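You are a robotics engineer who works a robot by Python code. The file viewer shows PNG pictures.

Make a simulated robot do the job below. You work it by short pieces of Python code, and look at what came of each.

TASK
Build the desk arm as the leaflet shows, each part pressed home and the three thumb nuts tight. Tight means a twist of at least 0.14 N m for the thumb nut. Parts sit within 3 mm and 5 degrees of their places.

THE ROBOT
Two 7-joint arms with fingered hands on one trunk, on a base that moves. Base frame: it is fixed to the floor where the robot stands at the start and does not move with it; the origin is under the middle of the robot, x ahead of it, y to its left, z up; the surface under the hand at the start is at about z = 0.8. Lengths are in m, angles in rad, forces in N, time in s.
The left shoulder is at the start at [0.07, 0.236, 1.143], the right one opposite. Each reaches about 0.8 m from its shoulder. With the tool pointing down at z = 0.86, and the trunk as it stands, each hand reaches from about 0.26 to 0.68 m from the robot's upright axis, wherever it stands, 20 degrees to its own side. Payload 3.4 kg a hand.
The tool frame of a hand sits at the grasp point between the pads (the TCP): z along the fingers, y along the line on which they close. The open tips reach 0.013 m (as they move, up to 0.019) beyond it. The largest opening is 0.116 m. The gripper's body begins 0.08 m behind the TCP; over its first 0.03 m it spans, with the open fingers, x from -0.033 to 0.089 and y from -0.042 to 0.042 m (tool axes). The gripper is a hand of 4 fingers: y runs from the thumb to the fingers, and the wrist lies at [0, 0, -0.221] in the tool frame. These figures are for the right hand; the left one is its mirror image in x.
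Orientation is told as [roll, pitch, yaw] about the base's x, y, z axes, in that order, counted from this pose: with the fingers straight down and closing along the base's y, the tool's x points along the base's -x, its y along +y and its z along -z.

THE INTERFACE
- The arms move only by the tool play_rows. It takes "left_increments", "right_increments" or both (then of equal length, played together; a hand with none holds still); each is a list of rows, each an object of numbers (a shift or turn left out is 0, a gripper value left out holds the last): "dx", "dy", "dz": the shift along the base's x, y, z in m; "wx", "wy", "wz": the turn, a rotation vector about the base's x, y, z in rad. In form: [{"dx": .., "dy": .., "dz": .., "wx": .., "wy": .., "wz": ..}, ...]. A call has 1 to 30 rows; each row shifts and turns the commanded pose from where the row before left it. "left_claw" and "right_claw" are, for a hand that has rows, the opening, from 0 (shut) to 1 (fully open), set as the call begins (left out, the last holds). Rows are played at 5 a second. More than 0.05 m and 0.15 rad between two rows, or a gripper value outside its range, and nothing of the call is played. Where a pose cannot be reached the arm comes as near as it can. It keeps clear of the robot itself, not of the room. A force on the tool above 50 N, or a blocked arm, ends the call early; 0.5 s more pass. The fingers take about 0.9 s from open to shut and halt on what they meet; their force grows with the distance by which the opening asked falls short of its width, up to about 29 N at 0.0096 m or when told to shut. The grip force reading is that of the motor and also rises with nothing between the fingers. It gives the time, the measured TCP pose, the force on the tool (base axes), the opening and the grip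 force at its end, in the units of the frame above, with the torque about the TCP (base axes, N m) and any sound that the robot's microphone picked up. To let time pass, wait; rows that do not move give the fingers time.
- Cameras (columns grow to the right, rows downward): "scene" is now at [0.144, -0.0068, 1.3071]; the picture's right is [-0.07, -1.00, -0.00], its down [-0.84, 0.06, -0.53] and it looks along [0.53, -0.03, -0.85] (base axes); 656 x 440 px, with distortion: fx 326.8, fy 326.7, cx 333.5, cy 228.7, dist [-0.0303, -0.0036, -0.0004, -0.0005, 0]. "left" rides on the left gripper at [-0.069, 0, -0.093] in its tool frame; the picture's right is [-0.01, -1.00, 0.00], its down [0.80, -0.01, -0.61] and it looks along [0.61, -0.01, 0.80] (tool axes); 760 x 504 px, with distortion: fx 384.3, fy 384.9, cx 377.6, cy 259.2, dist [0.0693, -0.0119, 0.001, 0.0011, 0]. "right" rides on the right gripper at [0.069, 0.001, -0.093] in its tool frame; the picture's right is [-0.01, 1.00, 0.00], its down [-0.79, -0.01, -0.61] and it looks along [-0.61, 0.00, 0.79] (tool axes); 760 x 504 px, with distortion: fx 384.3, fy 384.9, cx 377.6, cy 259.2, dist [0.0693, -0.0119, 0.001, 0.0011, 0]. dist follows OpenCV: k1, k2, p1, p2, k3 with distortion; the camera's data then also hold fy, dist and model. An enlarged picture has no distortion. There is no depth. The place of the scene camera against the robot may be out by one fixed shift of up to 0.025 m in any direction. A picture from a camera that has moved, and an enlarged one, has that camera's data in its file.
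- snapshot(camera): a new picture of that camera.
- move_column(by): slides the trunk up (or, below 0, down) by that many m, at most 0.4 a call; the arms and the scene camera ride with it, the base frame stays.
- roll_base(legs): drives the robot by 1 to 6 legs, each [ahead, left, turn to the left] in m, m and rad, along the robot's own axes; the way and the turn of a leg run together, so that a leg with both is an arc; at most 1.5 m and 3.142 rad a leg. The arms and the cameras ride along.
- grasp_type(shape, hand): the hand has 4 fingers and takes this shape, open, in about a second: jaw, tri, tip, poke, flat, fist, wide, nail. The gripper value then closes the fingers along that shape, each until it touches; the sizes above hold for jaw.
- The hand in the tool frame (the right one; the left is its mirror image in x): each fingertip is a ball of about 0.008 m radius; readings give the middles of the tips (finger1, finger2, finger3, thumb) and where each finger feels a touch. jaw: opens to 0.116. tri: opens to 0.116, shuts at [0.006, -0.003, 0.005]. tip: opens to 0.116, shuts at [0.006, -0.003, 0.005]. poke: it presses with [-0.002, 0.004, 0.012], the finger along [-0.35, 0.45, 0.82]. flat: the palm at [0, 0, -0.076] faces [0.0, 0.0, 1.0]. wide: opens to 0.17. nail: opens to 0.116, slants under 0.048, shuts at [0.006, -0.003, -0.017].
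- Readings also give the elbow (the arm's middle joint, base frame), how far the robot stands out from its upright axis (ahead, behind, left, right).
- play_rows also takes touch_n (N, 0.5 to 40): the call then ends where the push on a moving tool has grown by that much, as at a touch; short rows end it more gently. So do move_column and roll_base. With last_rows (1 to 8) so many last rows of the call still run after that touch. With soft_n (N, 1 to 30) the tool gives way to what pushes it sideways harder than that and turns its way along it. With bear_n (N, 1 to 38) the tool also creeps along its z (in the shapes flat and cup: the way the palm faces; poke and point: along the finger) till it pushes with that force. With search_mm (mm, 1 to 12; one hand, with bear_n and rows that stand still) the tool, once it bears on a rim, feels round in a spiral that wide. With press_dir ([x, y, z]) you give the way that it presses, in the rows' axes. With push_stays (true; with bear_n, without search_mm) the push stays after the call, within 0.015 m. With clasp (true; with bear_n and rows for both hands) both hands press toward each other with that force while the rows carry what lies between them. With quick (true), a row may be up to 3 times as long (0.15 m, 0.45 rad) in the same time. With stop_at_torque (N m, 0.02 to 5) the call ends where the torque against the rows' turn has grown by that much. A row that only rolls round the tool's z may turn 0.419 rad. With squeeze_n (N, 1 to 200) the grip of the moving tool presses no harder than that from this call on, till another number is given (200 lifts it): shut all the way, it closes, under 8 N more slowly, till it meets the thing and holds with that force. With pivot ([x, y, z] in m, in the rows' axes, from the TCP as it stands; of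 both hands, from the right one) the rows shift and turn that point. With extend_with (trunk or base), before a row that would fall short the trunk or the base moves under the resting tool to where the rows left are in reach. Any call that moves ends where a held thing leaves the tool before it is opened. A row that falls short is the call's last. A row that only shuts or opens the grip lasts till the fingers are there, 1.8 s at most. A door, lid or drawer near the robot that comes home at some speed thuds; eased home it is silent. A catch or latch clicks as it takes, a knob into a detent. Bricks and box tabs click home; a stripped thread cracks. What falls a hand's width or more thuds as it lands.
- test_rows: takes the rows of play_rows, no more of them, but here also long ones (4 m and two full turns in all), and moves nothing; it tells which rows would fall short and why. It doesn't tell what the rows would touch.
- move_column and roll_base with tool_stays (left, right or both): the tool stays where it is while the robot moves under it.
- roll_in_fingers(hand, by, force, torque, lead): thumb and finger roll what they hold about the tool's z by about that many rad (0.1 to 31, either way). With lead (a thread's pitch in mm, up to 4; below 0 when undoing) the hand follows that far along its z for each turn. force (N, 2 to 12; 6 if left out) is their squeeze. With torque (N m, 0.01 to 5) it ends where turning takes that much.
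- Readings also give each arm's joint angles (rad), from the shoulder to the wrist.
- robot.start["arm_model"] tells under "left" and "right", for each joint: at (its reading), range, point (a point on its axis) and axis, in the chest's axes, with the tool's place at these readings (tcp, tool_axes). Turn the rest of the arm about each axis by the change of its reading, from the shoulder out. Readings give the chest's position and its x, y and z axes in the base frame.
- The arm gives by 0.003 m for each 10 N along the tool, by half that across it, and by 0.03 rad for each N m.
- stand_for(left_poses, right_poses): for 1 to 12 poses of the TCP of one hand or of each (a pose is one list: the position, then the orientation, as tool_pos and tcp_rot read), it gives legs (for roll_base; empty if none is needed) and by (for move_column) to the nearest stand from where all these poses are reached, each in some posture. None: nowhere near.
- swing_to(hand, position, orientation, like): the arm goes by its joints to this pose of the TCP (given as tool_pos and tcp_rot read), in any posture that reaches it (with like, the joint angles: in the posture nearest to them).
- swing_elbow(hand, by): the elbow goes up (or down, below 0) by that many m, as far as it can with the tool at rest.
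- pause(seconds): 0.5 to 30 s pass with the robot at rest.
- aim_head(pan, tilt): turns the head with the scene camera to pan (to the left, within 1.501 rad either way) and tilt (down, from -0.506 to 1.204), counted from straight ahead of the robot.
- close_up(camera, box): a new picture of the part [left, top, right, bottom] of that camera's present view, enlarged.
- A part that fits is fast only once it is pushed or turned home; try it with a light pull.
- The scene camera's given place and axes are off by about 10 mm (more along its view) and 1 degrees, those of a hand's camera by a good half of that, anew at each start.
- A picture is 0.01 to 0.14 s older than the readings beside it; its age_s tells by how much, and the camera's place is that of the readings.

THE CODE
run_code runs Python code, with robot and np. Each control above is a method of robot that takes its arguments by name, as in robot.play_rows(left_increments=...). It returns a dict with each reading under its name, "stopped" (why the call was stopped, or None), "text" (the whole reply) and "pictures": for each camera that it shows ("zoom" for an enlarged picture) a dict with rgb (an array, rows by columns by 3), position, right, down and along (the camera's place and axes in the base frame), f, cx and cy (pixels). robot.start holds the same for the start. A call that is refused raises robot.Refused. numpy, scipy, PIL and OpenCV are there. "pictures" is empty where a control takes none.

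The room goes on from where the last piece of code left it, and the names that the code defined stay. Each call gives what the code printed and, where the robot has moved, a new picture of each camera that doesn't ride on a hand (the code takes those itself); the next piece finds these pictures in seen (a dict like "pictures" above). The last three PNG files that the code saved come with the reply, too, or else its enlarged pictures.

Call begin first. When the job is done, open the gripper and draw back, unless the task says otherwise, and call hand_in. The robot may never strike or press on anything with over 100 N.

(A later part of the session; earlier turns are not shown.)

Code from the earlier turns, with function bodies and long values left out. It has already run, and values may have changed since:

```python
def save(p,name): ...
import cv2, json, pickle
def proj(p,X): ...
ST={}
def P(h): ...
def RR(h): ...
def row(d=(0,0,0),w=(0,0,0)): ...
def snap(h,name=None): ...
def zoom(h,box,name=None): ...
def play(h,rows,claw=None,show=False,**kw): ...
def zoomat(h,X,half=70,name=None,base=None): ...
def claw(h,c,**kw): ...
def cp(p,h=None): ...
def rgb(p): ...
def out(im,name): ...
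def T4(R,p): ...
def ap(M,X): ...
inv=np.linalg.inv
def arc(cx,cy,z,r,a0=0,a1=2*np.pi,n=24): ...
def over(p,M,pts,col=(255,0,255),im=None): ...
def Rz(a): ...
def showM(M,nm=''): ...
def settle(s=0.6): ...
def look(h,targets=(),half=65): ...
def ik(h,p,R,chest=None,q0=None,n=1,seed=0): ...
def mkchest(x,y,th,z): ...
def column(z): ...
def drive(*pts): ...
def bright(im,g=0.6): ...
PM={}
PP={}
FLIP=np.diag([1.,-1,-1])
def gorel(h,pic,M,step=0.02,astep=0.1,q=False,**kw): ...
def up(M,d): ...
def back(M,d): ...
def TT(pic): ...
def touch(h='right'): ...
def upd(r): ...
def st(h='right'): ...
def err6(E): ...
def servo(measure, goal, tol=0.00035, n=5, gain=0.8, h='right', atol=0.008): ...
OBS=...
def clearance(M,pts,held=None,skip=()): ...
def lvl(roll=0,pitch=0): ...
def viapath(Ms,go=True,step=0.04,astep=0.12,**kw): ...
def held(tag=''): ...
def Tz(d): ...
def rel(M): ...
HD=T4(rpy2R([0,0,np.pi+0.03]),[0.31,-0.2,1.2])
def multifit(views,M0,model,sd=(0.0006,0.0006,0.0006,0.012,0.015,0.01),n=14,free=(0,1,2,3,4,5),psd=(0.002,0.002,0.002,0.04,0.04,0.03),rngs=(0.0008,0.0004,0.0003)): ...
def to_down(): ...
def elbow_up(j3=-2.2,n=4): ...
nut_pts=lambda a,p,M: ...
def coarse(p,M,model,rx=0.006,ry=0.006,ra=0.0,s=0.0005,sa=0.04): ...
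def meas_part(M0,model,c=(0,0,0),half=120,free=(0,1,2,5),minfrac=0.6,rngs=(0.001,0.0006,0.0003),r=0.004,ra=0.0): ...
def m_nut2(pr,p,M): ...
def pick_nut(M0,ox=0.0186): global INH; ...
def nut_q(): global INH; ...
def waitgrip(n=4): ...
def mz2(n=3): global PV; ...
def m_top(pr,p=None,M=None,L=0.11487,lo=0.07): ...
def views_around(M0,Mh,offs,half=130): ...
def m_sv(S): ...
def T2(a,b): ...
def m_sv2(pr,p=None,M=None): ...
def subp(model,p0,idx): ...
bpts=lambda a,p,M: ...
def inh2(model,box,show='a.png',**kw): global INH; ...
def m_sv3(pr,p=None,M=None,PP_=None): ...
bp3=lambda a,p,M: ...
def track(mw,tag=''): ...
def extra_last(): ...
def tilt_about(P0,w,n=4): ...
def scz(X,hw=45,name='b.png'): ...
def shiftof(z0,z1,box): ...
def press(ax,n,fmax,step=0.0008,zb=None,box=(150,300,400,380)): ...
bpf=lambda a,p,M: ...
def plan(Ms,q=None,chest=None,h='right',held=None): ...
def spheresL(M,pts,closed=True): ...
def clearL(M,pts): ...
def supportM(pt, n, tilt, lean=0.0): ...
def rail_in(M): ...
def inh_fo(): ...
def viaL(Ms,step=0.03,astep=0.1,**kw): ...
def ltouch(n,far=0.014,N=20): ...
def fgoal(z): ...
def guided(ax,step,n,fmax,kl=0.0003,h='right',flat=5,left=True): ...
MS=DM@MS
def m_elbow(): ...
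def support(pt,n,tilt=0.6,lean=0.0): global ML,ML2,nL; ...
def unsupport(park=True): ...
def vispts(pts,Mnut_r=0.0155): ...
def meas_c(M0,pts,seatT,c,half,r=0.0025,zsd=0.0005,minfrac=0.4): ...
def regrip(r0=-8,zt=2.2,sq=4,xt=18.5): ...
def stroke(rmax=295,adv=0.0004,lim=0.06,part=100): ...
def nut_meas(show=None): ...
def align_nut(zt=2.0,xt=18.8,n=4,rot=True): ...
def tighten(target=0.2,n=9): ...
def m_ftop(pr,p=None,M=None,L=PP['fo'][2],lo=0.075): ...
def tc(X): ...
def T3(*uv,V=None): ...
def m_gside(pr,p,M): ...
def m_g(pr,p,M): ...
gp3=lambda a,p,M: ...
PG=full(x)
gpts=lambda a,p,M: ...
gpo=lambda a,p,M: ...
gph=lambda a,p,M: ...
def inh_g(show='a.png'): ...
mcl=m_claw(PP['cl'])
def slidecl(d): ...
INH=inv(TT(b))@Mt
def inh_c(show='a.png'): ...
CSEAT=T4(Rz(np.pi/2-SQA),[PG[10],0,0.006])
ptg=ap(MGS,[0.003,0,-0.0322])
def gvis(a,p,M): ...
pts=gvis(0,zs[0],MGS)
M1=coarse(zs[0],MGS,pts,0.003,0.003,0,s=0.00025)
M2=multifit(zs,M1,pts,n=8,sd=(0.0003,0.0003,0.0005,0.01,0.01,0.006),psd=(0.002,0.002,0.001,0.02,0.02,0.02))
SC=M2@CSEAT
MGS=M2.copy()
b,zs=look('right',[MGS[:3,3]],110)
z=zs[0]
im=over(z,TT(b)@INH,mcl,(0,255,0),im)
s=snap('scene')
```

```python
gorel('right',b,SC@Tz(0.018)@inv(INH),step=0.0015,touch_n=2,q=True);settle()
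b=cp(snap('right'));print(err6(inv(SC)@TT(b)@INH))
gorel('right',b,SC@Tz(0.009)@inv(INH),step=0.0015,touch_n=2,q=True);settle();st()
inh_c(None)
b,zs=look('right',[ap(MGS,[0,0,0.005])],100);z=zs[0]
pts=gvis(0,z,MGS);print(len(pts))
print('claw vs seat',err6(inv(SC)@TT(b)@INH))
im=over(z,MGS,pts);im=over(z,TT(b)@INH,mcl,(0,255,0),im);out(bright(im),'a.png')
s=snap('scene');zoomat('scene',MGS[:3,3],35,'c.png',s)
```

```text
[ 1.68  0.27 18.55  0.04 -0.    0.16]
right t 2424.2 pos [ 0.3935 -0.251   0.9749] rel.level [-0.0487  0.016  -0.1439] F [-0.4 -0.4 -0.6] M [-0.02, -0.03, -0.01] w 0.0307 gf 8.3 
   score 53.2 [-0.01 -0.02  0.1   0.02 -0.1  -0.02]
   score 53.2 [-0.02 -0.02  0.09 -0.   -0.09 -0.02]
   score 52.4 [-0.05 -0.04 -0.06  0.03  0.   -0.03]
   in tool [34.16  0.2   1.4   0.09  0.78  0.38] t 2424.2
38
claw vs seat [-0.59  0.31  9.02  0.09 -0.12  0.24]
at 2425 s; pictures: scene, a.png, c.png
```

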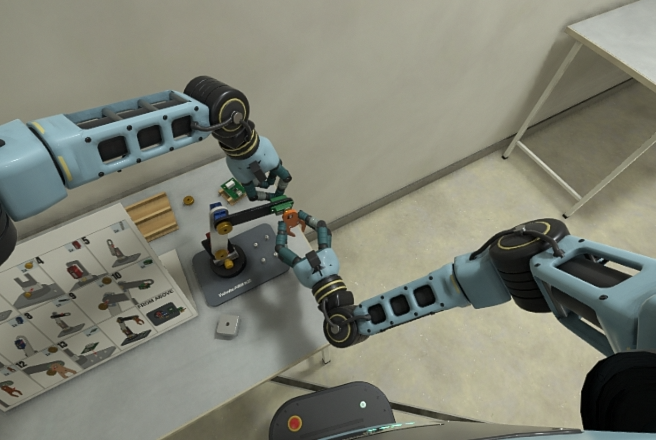

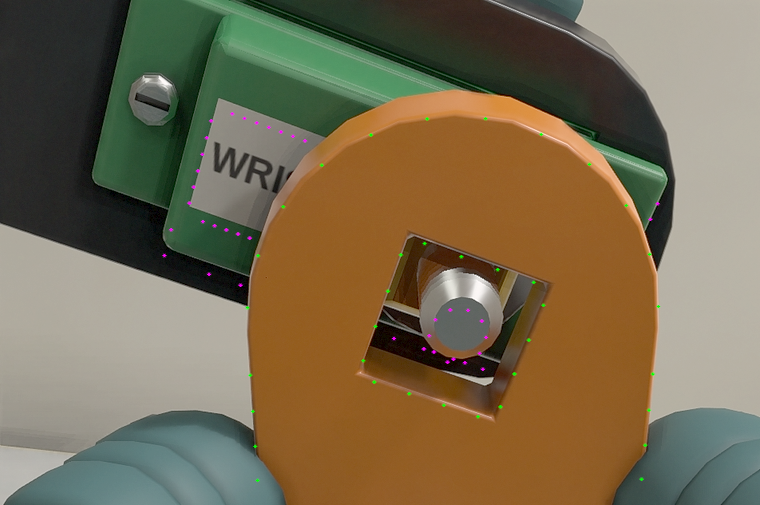

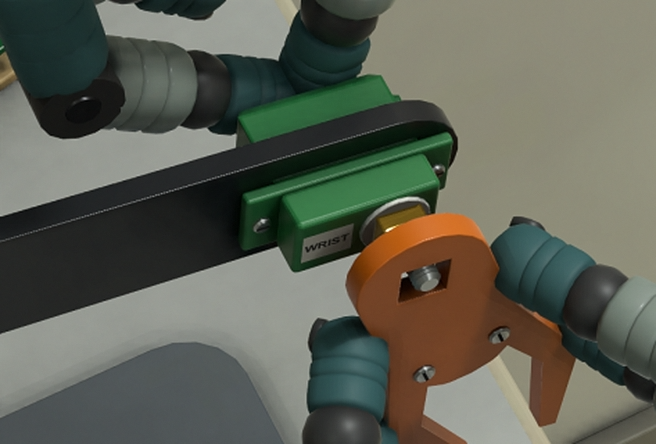

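```python
stud=arc(PG[10],0,PG[11],0.002,0,2*np.pi,14)
pts=np.vstack([gvis(0,z,MGS),stud])
mg=meas_c(MGS,pts,CSEAT,(0,0,0.005),100,r=0.002,minfrac=0.35)
b,S_=servo(mg,Tz(0.008),tol=0.0003,n=4,gain=0.7);mg.show('a.png',mcl)
```

```text
   good 47 of 52
   err mm/deg [-1.23  0.64  1.47  0.09 -0.12  0.01] F [ 0.1 -0.5  0.8]
   good 45 of 52
   err mm/deg [-1.04 -0.47  0.39 -0.39  0.5  -0.32] F [ 0.1 -0.4  0.2]
   good 49 of 52
   err mm/deg [ 0.33 -0.33  0.43  0.11  0.04 -0.23] F [ 0.   0.7 -0.4]
   good 49 of 52
   err mm/deg [ 0.33 -0.29  0.44  0.12  0.05 -0.22] F [0.  0.8 0.2]
   good 48 of 52
   err mm/deg [-0.25  0.07  0.47  0.   -0.32  0.15] F [ 0.9  0.3 -0.3]
at 2431 s; pictures: scene, a.png
```

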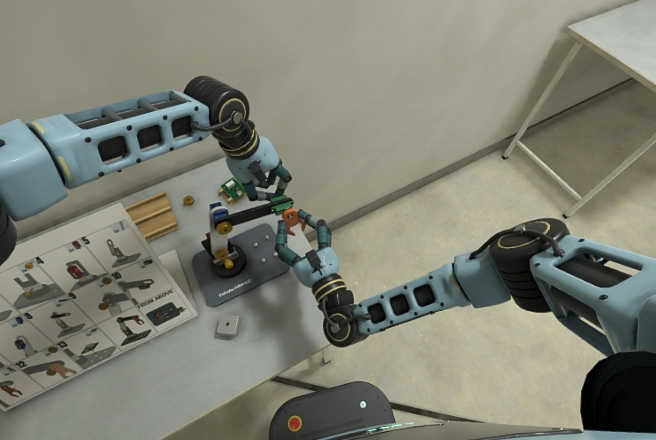

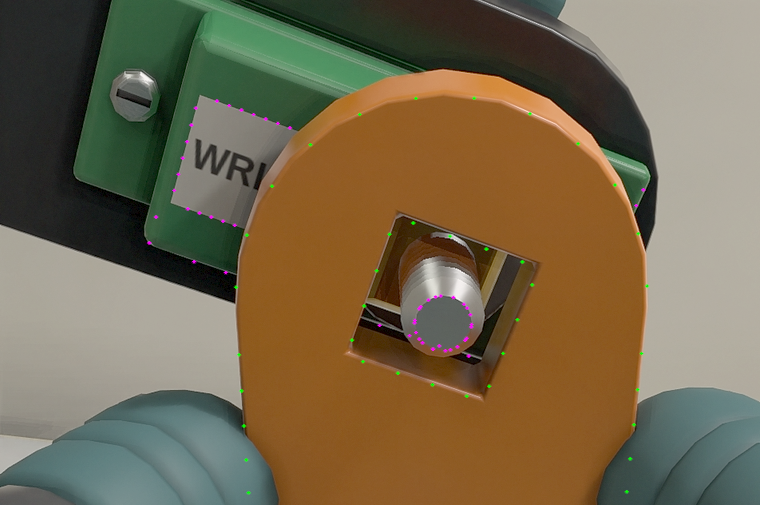

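```python
AXC=-S_[:3,2];SC=S_.copy()
e=guided(AXC,0.0008,14,2.5,kl=0.0002);touch()
inh_c(None);b,S2=mg();print('claw vs seat',err6(inv(S2)@TT(b)@INH));mg.show('a.png',mcl)
s=snap('scene');zoomat('scene',MGS[:3,3],35,'c.png',s)
```

```text
0 along 1.3 f_ax -0.2 f_tool [-0.5  0.4  0.2] M [-0.02 -0.02 -0.02] L 1.1 
   1 along 2.5 f_ax 0.1 f_tool [ 0.   0.  -0.1] M [-0.01 -0.03 -0.01] L 1.1 
   2 along 3.3 f_ax -0.1 f_tool [-0.3  0.1  0.1] M [-0.06  0.   -0.02] L 0.7 
   3 along 4.4 f_ax 0.1 f_tool [-0.1 -0.1 -0.1] M [ 0.   -0.02  0.01] L 0.8 
   4 along 4.4 f_ax 0.0 f_tool [ 0.1  0.  -0. ] M [-0.02 -0.   -0.02] L 0.8 
   5 along 5.4 f_ax -0.1 f_tool [ 0.  -0.1  0.1] M [-0.04  0.   -0.01] L 0.8 
   6 along 5.8 f_ax -0.3 f_tool [0.  0.  0.3] M [0. 0. 0.] L 1.5 
   7 along 6.3 f_ax -0.6 f_tool [-0.2  0.   0.6] M [ 0.   -0.   -0.03] L 1.2 
   8 along 9.6 f_ax 1.2 f_tool [ 0.7 -0.2 -1.2] M [-0.    0.01 -0.01] L 1.6 
   9 along 10.2 f_ax 1.7 f_tool [ 0.3 -0.8 -1.7] M [ 0.03  0.03 -0.  ] L 2.1 
   10 along 9.2 f_ax 2.5 f_tool [ 0.  -0.2 -2.5] M [ 0.    0.06 -0.02] L 2.8 
   11 along 10.5 f_ax 3.6 f_tool [ 1.2  0.4 -3.6] M [0.02 0.07 0.02] L 3.3 
   touch [[0.0183, 0.0153, 0.0038], [-0.0197, 0.0228, 0.0039], [-0.0199, -0.0231, 0.0044], [0.019, -0.0152, 0.0041]]
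   score 54.2 [-0.09 -0.5   1.85  0.35 -1.87 -0.44]
   score 54.2 [-0.09 -0.49  1.9   0.37 -1.9  -0.43]
   score 54.2 [-0.07 -0.49  1.92  0.38 -1.9  -0.44]
   in tool [34.04  0.69 -0.45  0.44  2.65  0.82] t 2447.5
   good 45 of 52
claw vs seat [-0.55  0.14  1.1   0.33 -2.4  -0.17]
at 2448 s; pictures: scene, a.png, c.png
```

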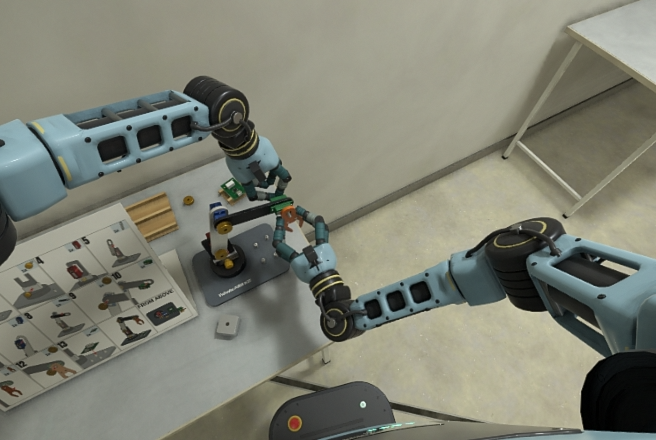

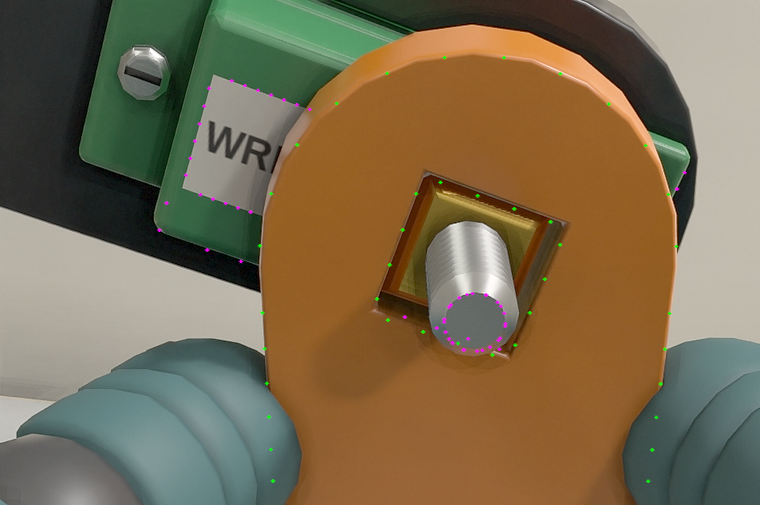

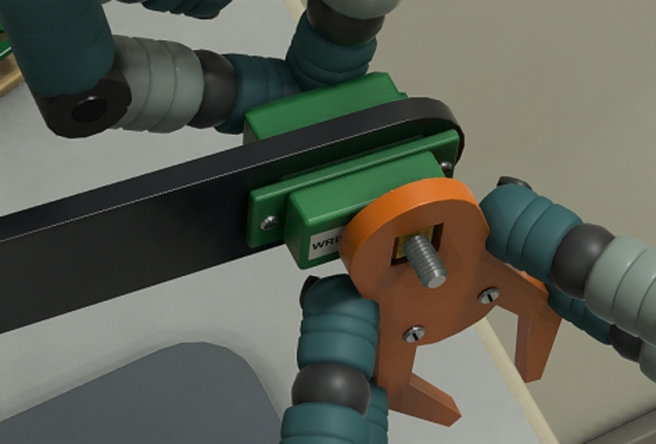

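```python
claw('right',0.0,squeeze_n=24)
hole=(TT(b)@INH)[:3,3]
tilt_about(hole,S2[:3,1]*np.radians(3.0),n=4);settle();st()
e=guided(AXC,0.0007,5,7.5,kl=0.0002);touch()
inh_c(None);b,S2=mg();print('claw vs seat',err6(inv(S2)@TT(b)@INH));mg.show('a.png',mcl)
```

```text
right t 2451.0 pos [ 0.4027 -0.25    0.9759] rel.level [-0.0557 -0.0256 -0.1425] F [-2.3  1.2  1. ] M [-0.07, -0.12, 0.04] w 0.0317 gf 23.9 
   0 along -0.0 f_ax 2.6 f_tool [ 0.5 -1.  -2.6] M [ 0.04  0.09 -0.04] L 2.7 
   1 along 0.6 f_ax 3.3 f_tool [-0.1 -0.9 -3.3] M [ 0.05  0.13 -0.04] L 3.8 
  > heard: snap
   2 along 1.0 f_ax 4.2 f_tool [ 1.4 -0.3 -4.3] M [0.07 0.21 0.  ] L 3.9 heard: snap
   touch [[0.0195, 0.0148, 0.0042], [-0.021, 0.0228, 0.0034], [-0.0199, -0.0228, 0.0042], [0.0193, -0.0141, 0.0043]]
   score 48.0 [-0.41 -0.11  0.89  0.63 -0.99  0.2 ]
   score 47.8 [-0.42 -0.11  0.87  0.62 -0.98  0.2 ]
   score 47.8 [-0.42 -0.11  0.87  0.62 -0.98  0.2 ]
   in tool [33.58  0.8  -1.31  1.05  3.65  0.6 ] t 2455.1
   good 47 of 52
claw vs seat [-0.04  0.27  1.23  1.01 -0.7  -0.12]
at 2456 s; pictures: scene, a.png
```

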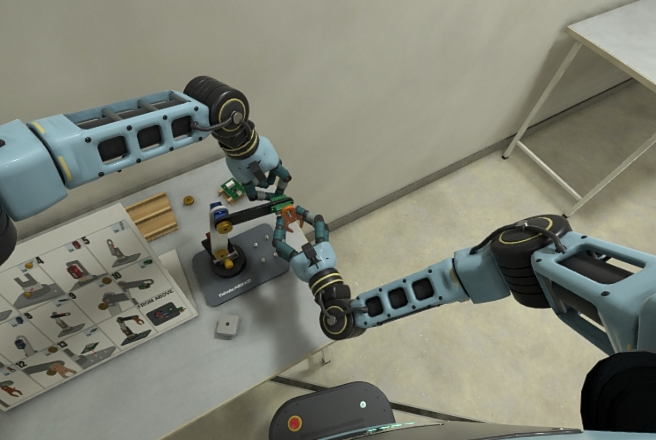

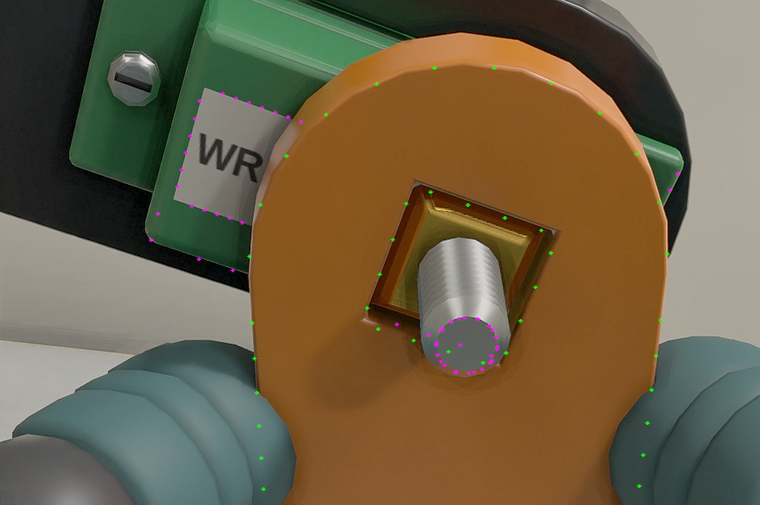

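```python
play('right',[row(-AXC*0.0007)]*3);settle();st()
claw('right',0.0,squeeze_n=6)
claw('right',0.56);settle();touch();st()
play('right',[row(-AXC*0.002)]*5+[row(-AXC*0.006)]*5,touch_n=3);st()
unsupport(park=True)
b,zs=look('right',[ap(SC,[-0.02,0,0])],200);z=zs[0]
M1=coarse(z,SC,mcl,0.003,0.003,0,s=0.00025);MCL=multifit(zs,M1,mcl,n=6);print(err6(inv(SC)@MCL))
out(bright(over(z,MCL,mcl)),'a.png')
s=snap('scene');zoomat('scene',MGS[:3,3],35,'c.png',s)
```

```text
right t 2457.6 pos [ 0.403  -0.2488  0.977 ] rel.level [-0.0517 -0.0246 -0.1417] F [-0.7 -0.6  0.7] M [0.01, -0.13, 0.08] w 0.0317 gf 17.2 
   touch None
right t 2460.2 pos [ 0.4033 -0.2488  0.9768] rel.level [-0.0557 -0.0298 -0.1448] F [-1.   0.5  0.2] M [-0.03, 0.03, -0.03] w 0.0648 gf 0.1 
right t 2462.9 pos [ 0.3635 -0.2508  0.9752] rel.level [-0.0567 -0.0299 -0.1427] F [-0.6 -0.1 -0.1] M [0.03, -0.03, -0.02] w 0.0648 gf 0.1 
left t 2466.5 pos [ 0.483  -0.218   1.1953] rpy [-0.193 -0.004  0.036] F [ 0.5 -0.8 -0.1] M [-0.03, -0.03, -0.05] w 0.0 gf 10.0 
   qL [ 1.742  0.312 -1.723  1.225 -1.307  1.356 -0.44 ] {}
left t 2468.9 pos [0.4094 0.1072 1.3228] rpy [-0.011 -0.002  0.094] F [0. 0. 0.] M [0.0, 0.01, 0.03] w 0.0 gf 10.2 
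   qL [ 2.098  1.218 -1.658  1.822 -1.281  1.906 -0.62 ] {}
   score 54.6 [ 0.21 -1.56 -0.72 -1.68  1.09 -1.99]
   score 49.6 [ 0.33 -0.9   2.81 -1.55 -1.62 -1.39]
   score 49.0 [ 0.38 -0.86  2.92 -1.49 -1.67 -1.35]
[-2.29 -4.56 -0.72 -1.68  1.09 -1.99]
at 2470 s; pictures: scene, a.png, c.png
```

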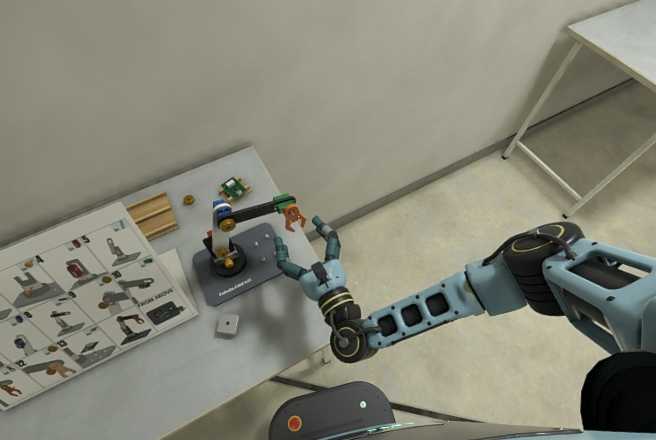

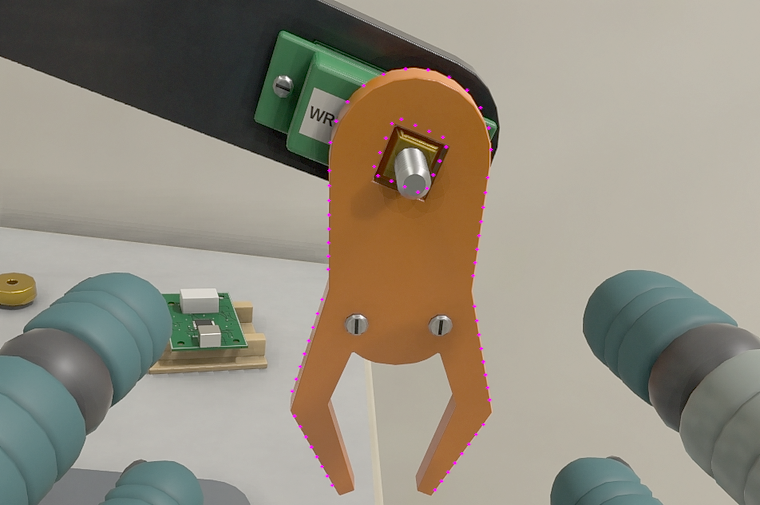

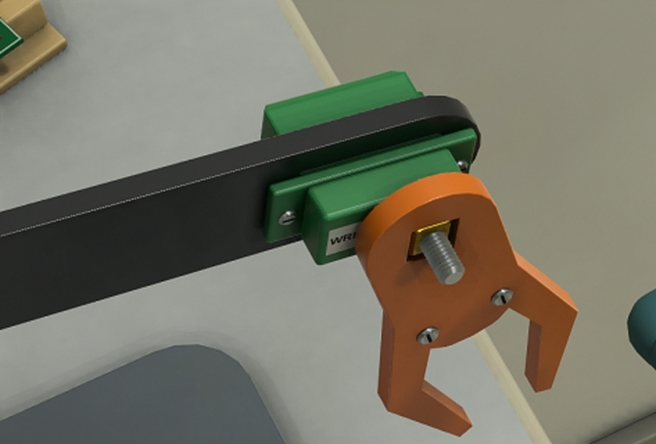

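```python
Mh=T4(RR('right'),P('right'))
Mv=T4(lvl(0,0.0),[0.335,-0.11,0.93])
plan([back(Mh,0.04),Mv])
viapath([back(Mh,0.04),T4(lvl(),[0.32,-0.18,0.96]),Mv],step=0.02)
b,zs=look('right',[MS[:3,3]+[-0.01,0,0.005]],90)
out(bright(rgb(zs[0])),'a.png');save(b,'b.png')
print([k for k in PM],[k for k in PP]);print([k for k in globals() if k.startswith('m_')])
```

```text
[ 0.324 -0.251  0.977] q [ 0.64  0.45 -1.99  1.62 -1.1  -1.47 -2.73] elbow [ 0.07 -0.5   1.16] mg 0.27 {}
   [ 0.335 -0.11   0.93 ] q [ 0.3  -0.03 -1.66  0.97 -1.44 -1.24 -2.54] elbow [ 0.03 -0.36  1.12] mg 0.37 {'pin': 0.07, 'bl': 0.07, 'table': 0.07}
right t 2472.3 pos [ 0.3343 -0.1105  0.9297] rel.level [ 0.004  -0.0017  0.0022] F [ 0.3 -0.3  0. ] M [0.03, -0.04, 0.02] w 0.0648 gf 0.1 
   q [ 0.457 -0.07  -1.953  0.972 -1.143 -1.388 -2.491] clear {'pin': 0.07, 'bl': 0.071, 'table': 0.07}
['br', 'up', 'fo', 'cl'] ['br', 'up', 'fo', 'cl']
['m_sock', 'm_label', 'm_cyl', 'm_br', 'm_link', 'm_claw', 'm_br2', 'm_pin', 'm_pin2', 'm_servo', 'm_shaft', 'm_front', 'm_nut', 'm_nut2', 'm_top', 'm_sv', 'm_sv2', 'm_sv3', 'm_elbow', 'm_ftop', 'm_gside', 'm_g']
at 2473 s; pictures: scene, a.png, b.png
```

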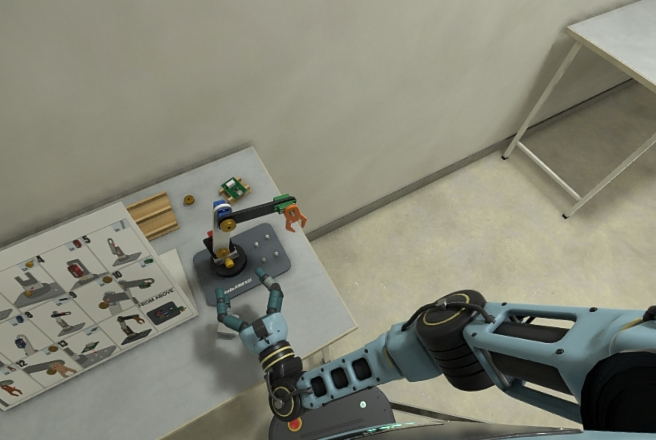

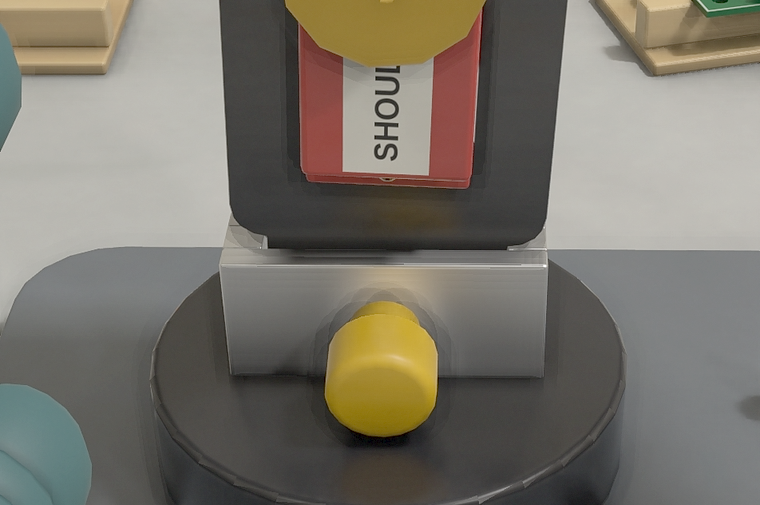

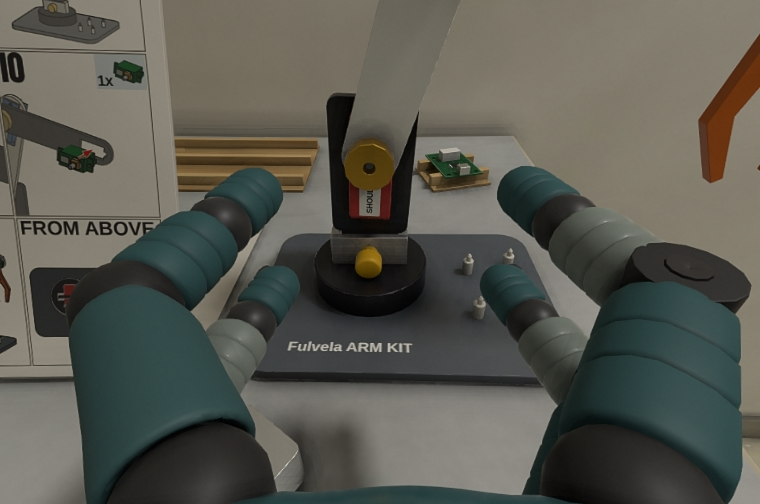

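```python
gx,gy=np.meshgrid(np.linspace(-0.085,0.015,21),np.linspace(-0.023,0.023,7));OBS['cl']=ap(MCL,np.c_[gx.ravel(),gy.ravel(),np.zeros(gx.size)])
MGN=MCL@inv(CSEAT)
gx,gy,gz=np.meshgrid(np.linspace(-0.016,0.023,6),[-0.009,0.009],np.linspace(-0.032,0.0,5));OBS['gr']=np.vstack([ap(MGN,np.c_[gx.ravel(),gy.ravel(),gz.ravel()]),ap(MGN,[[0.006,0,0.01],[0.006,0,0.017]])])
viapath([T4(lvl(),[0.30,-0.13,0.95]),T4(lvl(),[0.30,-0.33,1.02]),T4(lvl(),[0.33,-0.5,1.09])],step=0.035,astep=0.12)
to_down()
NUT3=T4(Rz(0),[0.685,-0.0425,0.813])
for stand,ch in [((0.125,0.27,0.35),1.38),((0.125,0.09,0.15),1.34),((0.125,0.2,0.3),1.36),((0.125,0.17,0.2),1.34)]:
    print(stand,ch);C=mkchest(*stand,ch)
    for Mx in (NUT3@T4(FLIP,[-0.0186,0,0.0055]),):
        s=ik('right',Mx[:3,3],Mx[:3,:3],chest=C,q0=np.array([1.141,0.974,-2.114,1.374,-1.698,0.654,-0.702]))
        for q,pts,mg_ in s[:2]: print('   ',q.round(2),pts[3].round(2),'%.2f'%mg_,{k:round(float(v),3) for k,v in clearance(Mx,pts).items() if v<0.1})
```

```text
right t 2476.5 pos [ 0.3298 -0.503   1.0918] rel.level [-0.0008  0.0001  0.0002] F [ 0.1  0.3 -0.1] M [0.0, 0.03, 0.02] w 0.0648 gf 0.1 
   q [ 1.079  1.351 -2.117  2.016 -1.408 -1.035 -2.142] clear {}
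right t 2477.6 pos [ 0.3513 -0.5982  1.0974] rel.level [-0.287  -0.0048  0.0003] F [ 0.3 -0.5 -0.5] M [-0.01, 0.0, 0.01] w 0.0648 gf 0.1 
   q [ 1.072  1.365 -2.026  1.922 -1.154 -1.084 -2.182] clear {}
    [ 1.199  1.466 -1.922  2.061 -1.302 -0.517 -1.868]
    [ 1.312  1.566 -1.789  2.192 -1.4    0.077 -1.599]
    [ 1.4    1.667 -1.632  2.327 -1.618  0.67  -1.213]
    [ 1.449  1.745 -1.436  2.438 -1.817  1.264 -0.831]
right t 2486.1 pos [ 0.2353 -0.4907  1.2375] rpy [ 0.001 -0.006  2.885] F [-0.3  0.1 -0.7] M [0.01, 0.04, 0.03] w 0.0648 gf 0.0 
   q [ 1.583  1.332 -1.316  2.187 -1.41   1.791 -0.646] clear {}
(0.125, 0.27, 0.35) 1.38
    [ 1.    0.99 -1.98  1.03 -1.35  0.65 -1.22] [ 0.48 -0.08  1.28] 0.58 {'leaf': 0.08, 'table': 0.004, 'wall': 0.035}
(0.125, 0.09, 0.15) 1.34
    [ 1.12  0.46 -1.86  1.   -1.68  0.94 -0.78] [ 0.47 -0.2   1.22] 0.70 {'leaf': 0.095, 'up': 0.095, 'bl': 0.083, 'table': 0.004, 'wall': 0.035}
(0.125, 0.2, 0.3) 1.36
    [ 1.13  0.88 -2.03  1.16 -1.53  0.73 -0.93] [ 0.49 -0.14  1.27] 0.54 {'leaf': 0.09, 'table': 0.004, 'wall': 0.035}
(0.125, 0.17, 0.2) 1.34
    [ 1.17  0.72 -1.98  1.14 -1.59  0.84 -0.88] [ 0.47 -0.16  1.24] 0.59 {'leaf': 0.091, 'bl': 0.091, 'table': 0.004, 'wall': 0.035}
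at 2486 s; pictures: scene
```

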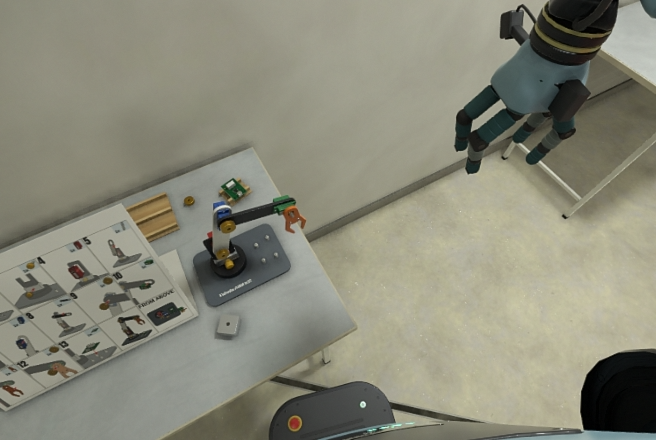

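```python
drive((-0.08,0.06,0.05),(-0.06,0.15,0.18),(0.125,0.16,0.2))
claw('right',0.38,squeeze_n=3)
Mn=NUT3@T4(FLIP,[-0.0186,0,0.0055])
viapath([up(Mn,0.38)])
viapath([up(Mn,0.22)]);elbow_up(-2.0)
upd(robot.move_column(by=-0.035));print(ST['chest position'])
viapath([up(Mn,0.12)],step=0.025);elbow_up(-2.0)
viapath([up(Mn,0.045)],step=0.02)
mn=meas_part(NUT3,nut_pts,half=100,ra=0.26,r=0.012);b,M=mn();showM(M,'nut');mn.show('a.png');save(b,'b.png')
```

```text
base [0.1213 0.1616 0.2   ] None 
right t 2493.2 pos [ 0.6681 -0.0425  1.1975] rpy [-0.003 -0.002 -3.138] F [1.1 0.2 0.1] M [-0.01, -0.03, 0.0] w 0.0443 gf 0.1 
   q [ 1.504  1.04  -1.368  1.667 -1.59   1.717 -0.754] clear {'wall': 0.034}
right t 2494.6 pos [ 0.6669 -0.0416  1.0394] rpy [0.003 0.001 3.135] F [-0.1 -0.1 -0.9] M [0.03, 0.02, -0.02] w 0.0443 gf 0.0 
   q [ 1.223  1.    -1.491  1.597 -1.77   1.365 -0.756] clear {'wall': 0.037}
   q [ 1.82   0.887 -2.29   1.604 -1.415  1.045 -0.747] elbow [0.459, -0.2149, 1.4077] clear [0.397 0.254 0.164]
[0.1252, 0.1598, 1.3469]
right t 2499.4 pos [ 0.6656 -0.0437  0.9384] rpy [-0.001  0.004 -3.138] F [ 1.4 -0.2 -0.4] M [0.02, -0.02, -0.03] w 0.0443 gf 0.1 
   q [ 1.576  0.862 -2.175  1.491 -1.515  0.969 -0.763] clear {'wall': 0.039}
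   q [ 1.576  0.862 -2.175  1.491 -1.515  0.969 -0.763] elbow [0.47, -0.2098, 1.3276] clear [0.342 0.186 0.161]
right t 2501.0 pos [ 0.6673 -0.0424  0.8656] rpy [-0.001 -0.005  3.137] F [ 0.2 -0.3  1.1] M [-0.04, -0.01, -0.03] w 0.0443 gf 0.0 
   q [ 1.372  0.73  -2.152  1.258 -1.489  0.846 -0.826] clear {'table': 0.052, 'wall': 0.035}
   good 36 of 36
nut [ 0.6859 -0.0409  0.8141] euler [0.     0.     0.0472]
at 2502 s; pictures: scene, a.png, b.png
```

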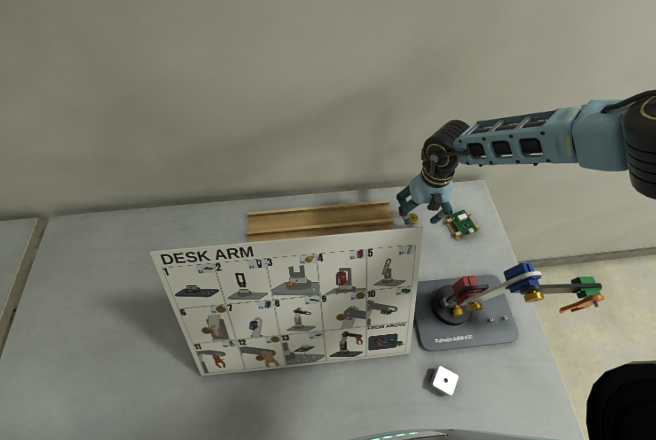

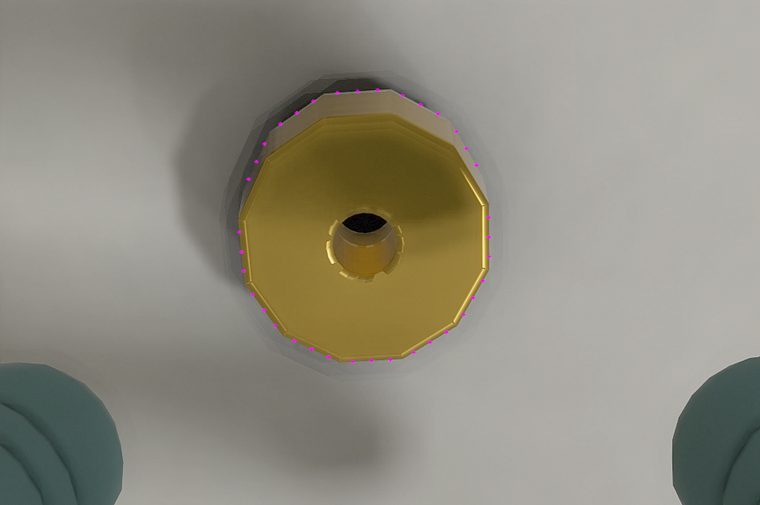

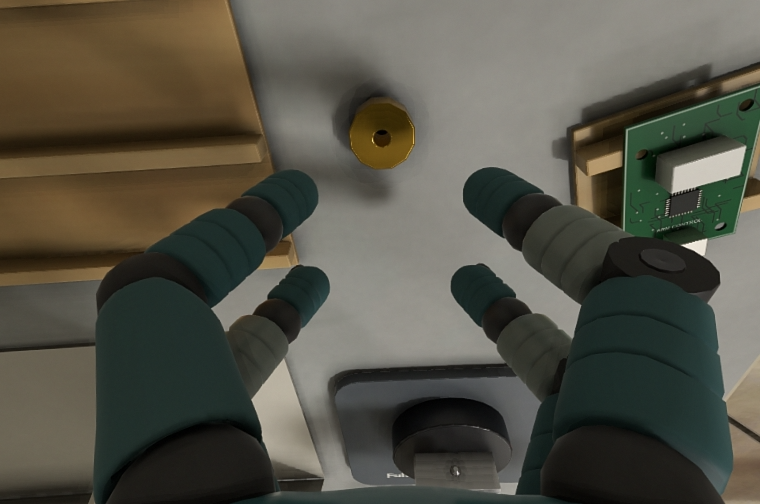

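```python
z=zoom('right',[397,424,517,504]);out(bright(rgb(z)),'c.png')
mn2=pick_nut(mn.M,0.0182);mn2.show('a.png');p=snap('right','b.png')
```

```text
good 36 of 36
   good 28 of 33
   err mm/deg [-0.2   0.85 11.24 -0.06  0.17  0.13] F [-0.6 -0.1 -0.7]
   good 28 of 33
   err mm/deg [ 0.46  0.39 -0.74 -0.22 -0.22  0.12] F [-0.4  0.1 -0.2]
   good 29 of 33
   err mm/deg [-0.56  0.5  -0.22 -0.16 -0.17  0.09] F [0.1 0.1 0.1]
   good 31 of 36
   err mm/deg [-0.64  0.19  0.01  0.33  0.33  0.08] F [-0.6  0.8 -0.6]
   good 31 of 36
   err mm/deg [ 0.35  0.21  0.62  0.35 -0.23  0.08] F [-0.2  0.7  1. ]
   q [ 1.236  0.641 -2.121  1.08  -1.456  0.778 -0.949] clear {'table': 0.007, 'wall': 0.035}
  > stopped in row 10 (right hand): the force on the tool changed by as much as was asked; the commanded pose now lies on the row's line, as far along as the tool got
right t 2512.4 pos [ 0.6686 -0.0417  0.8141] rpy [-0.005  0.003 -3.094] F [ 0.  -0.4 -0.1] M [0.01, 0.02, 0.01] w 0.0447 gf 0.1 STOP stopped in row 10 (right hand): the force on the tool changed by as much as was asked; the commanded pose now lies on the row's line, as far along as the tool got
   good 30 of 33
nut in tool [ 0.0168 -0.0004  0.0039] euler [-0.0049 -0.004   0.0271]
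   good 29 of 33
nut in tool [ 0.0194 -0.0002  0.0013] euler [-0.0049 -0.0034  0.0019]
   good 29 of 33
nut in tool [0.0183 0.0003 0.0016] euler [-0.0048 -0.0041  0.0027]
   good 31 of 36
nut in tool [ 0.0183 -0.0003  0.0019] euler [-0.0048 -0.0041  0.0027]
right t 2516.8 pos [ 0.6671 -0.0422  0.8154] rpy [-0.005  0.005 -3.094] F [-0.7  0.6 -0.2] M [0.01, -0.03, 0.0] w 0.0447 gf 0.0
at 2517 s; pictures: scene, c.png, a.png, b.png
```

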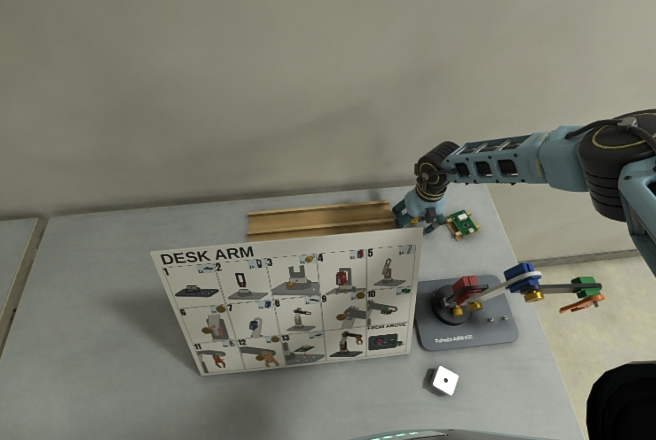

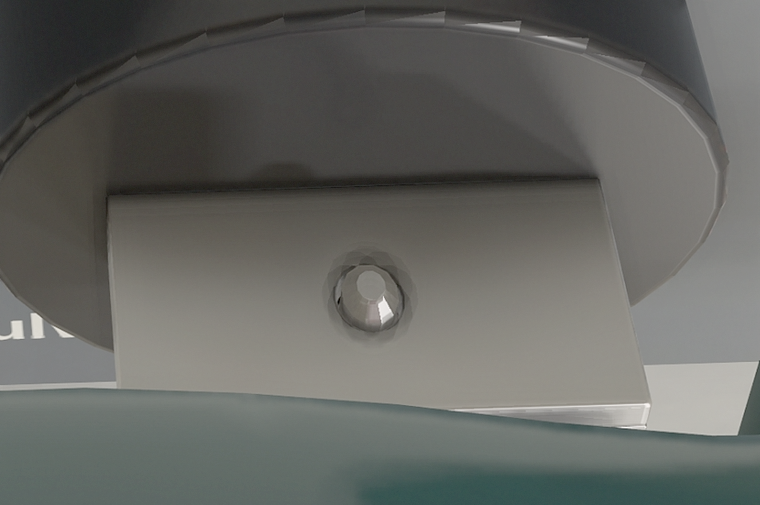

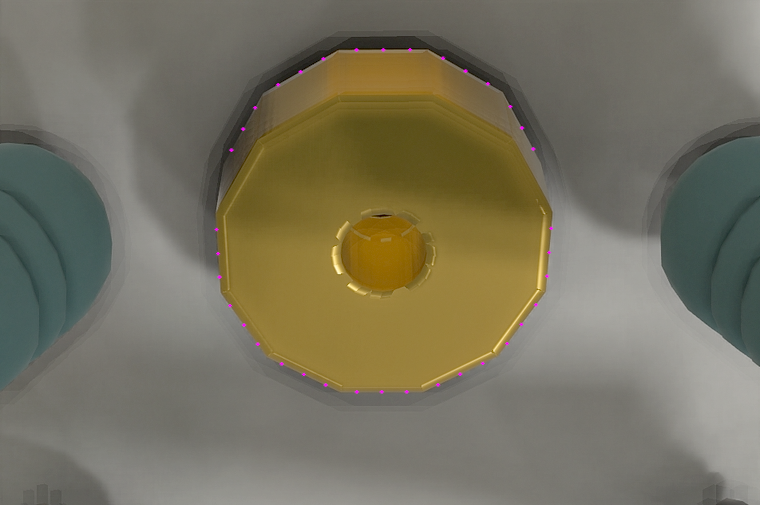

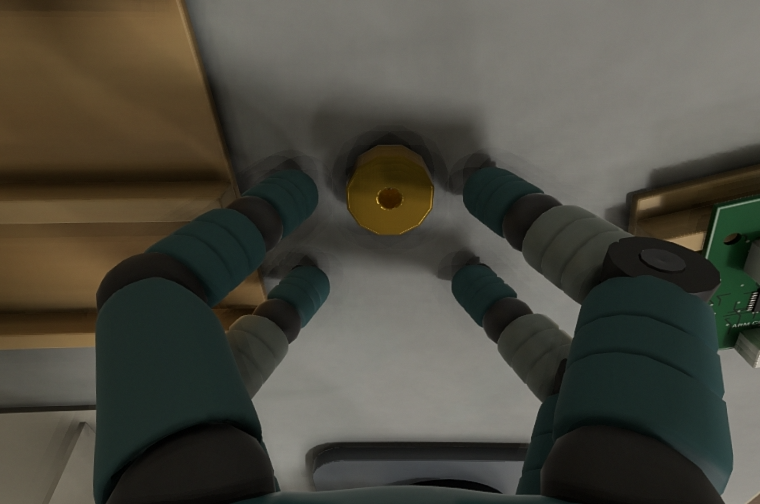

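```python
claw('right',0,squeeze_n=3);waitgrip();p=nut_q()
play('right',[row((0,0,0.002))]*5);settle();p=nut_q()
upd(robot.pause(seconds=5));p=nut_q()
upd(robot.pause(seconds=8));p=nut_q();out(bright(over(p,INH,m_nut2(0,p,INH))),'a.png')
```

```text
t 2519.4 nut [18.53  1.07  1.93 -0.32 -1.02 -1.4 ] f1 [19.5 20.2  4.7] th [ 19.1 -18.6   4.7] gf 3.3 [[0.0192, 0.0126, 0.0046], None, None, [0.0177, -0.0126, 0.0045]]
  t 2521.3 nut [18.32  0.6   1.93 -1.22 -1.24 -1.59] f1 [19.1 19.2  4.7] th [ 19.1 -18.6   4.7] gf 2.6 [[0.0194, 0.0141, 0.0033], None, None, [0.0176, -0.0119, 0.0051]]
  t 2526.3 nut [18.37  1.31  1.91 -0.42 -1.26 -1.77] f1 [18.7 20.2  5.8] th [ 19.1 -18.6   4.7] gf 3.1 [[0.0181, 0.0137, 0.005], None, None, [0.0178, -0.0114, 0.0048]]
  t 2534.3 nut [18.37  1.34  1.91 -0.14 -1.33 -1.75] f1 [18.7 20.2  5.8] th [ 19.1 -18.6   4.7] gf 3.0 [[0.0185, 0.0138, 0.0043], None, None, [0.0179, -0.0106, 0.0047]]
at 2534 s; pictures: scene, a.png
```

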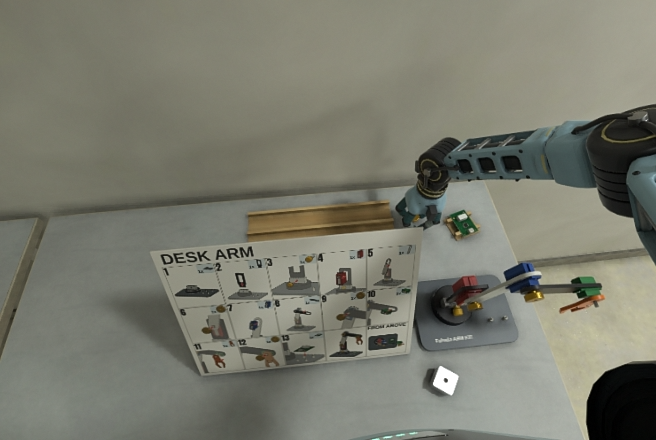

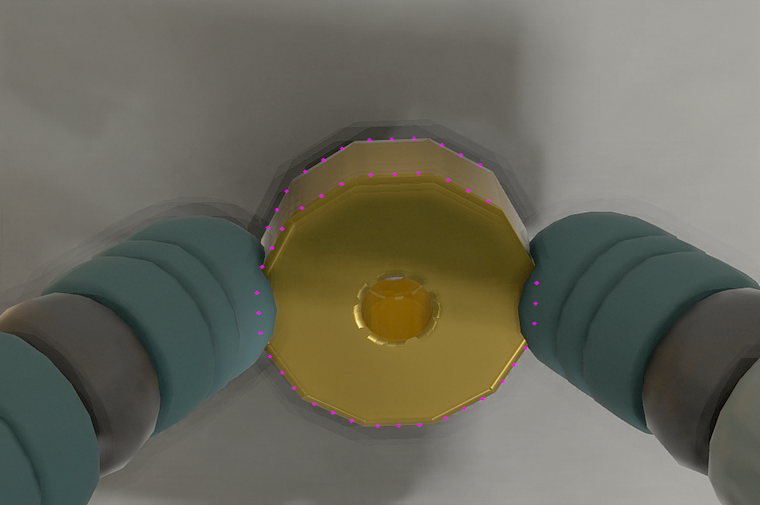

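```python
Mh=T4(RR('right'),P('right'))
viapath([up(Mh,0.1)],step=0.025);nut_q();held()
viapath([up(Mh,0.36)],step=0.035);column(1.38);nut_q();held()
viapath([rel(HD)],step=0.03,astep=0.1);p=nut_q();held()
out(bright(over(p,INH,m_nut2(0,p,INH))),'a.png')
```

```text
right t 2535.7 pos [ 0.6682 -0.043   0.9243] rpy [-0.004  0.006 -3.092] F [ 0.6 -0.3 -0.2] M [-0.03, 0.04, 0.0] w 0.0118 gf 3.3 
   q [ 1.504  0.85  -2.121  1.445 -1.539  0.96  -0.82 ] clear {'wall': 0.036}
  t 2535.7 nut [18.25  1.36  1.91 -0.13 -0.07 -1.93] f1 [18.7 20.2  5.8] th [ 19.1 -18.6   4.7] gf 3.3 [[0.0195, 0.0131, 0.0051], None, None, [0.0186, -0.0112, 0.005]]
right t 2537.8 pos [ 0.6669 -0.0413  1.1874] rpy [-0.002 -0.003 -3.101] F [-0.2  0.2 -0.2] M [0.0, 0.03, 0.02] w 0.0117 gf 2.6 
   q [ 2.026  1.009 -1.967  1.658 -1.337  1.546 -0.813] clear {'wall': 0.036}
column [0.1246, 0.16, 1.3781] None 
  t 2539.0 nut [18.35  1.35  1.91 -0.12 -0.08 -2.11] f1 [18.7 20.2  5.8] th [ 19.1 -18.6   4.7] gf 2.7 [[0.0184, 0.0136, 0.0051], None, None, [0.0177, -0.0113, 0.0057]]
right t 2540.5 pos [ 0.5443 -0.0519  1.2376] rpy [-0.001  0.004 -2.989] F [-0.3 -0.1  0.9] M [0.0, 0.0, 0.01] w 0.0117 gf 3.1 
   q [ 2.19   1.344 -1.948  2.197 -1.333  1.672 -0.684] clear {}
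  t 2540.5 nut [18.36  1.36  1.91 -0.1  -0.05 -2.24] f1 [18.7 20.2  5.8] th [ 19.1 -18.6   4.7] gf 3.1 [[0.0186, 0.0133, 0.0053], None, None, [0.0177, -0.0113, 0.005]]
at 2541 s; pictures: scene, a.png
```

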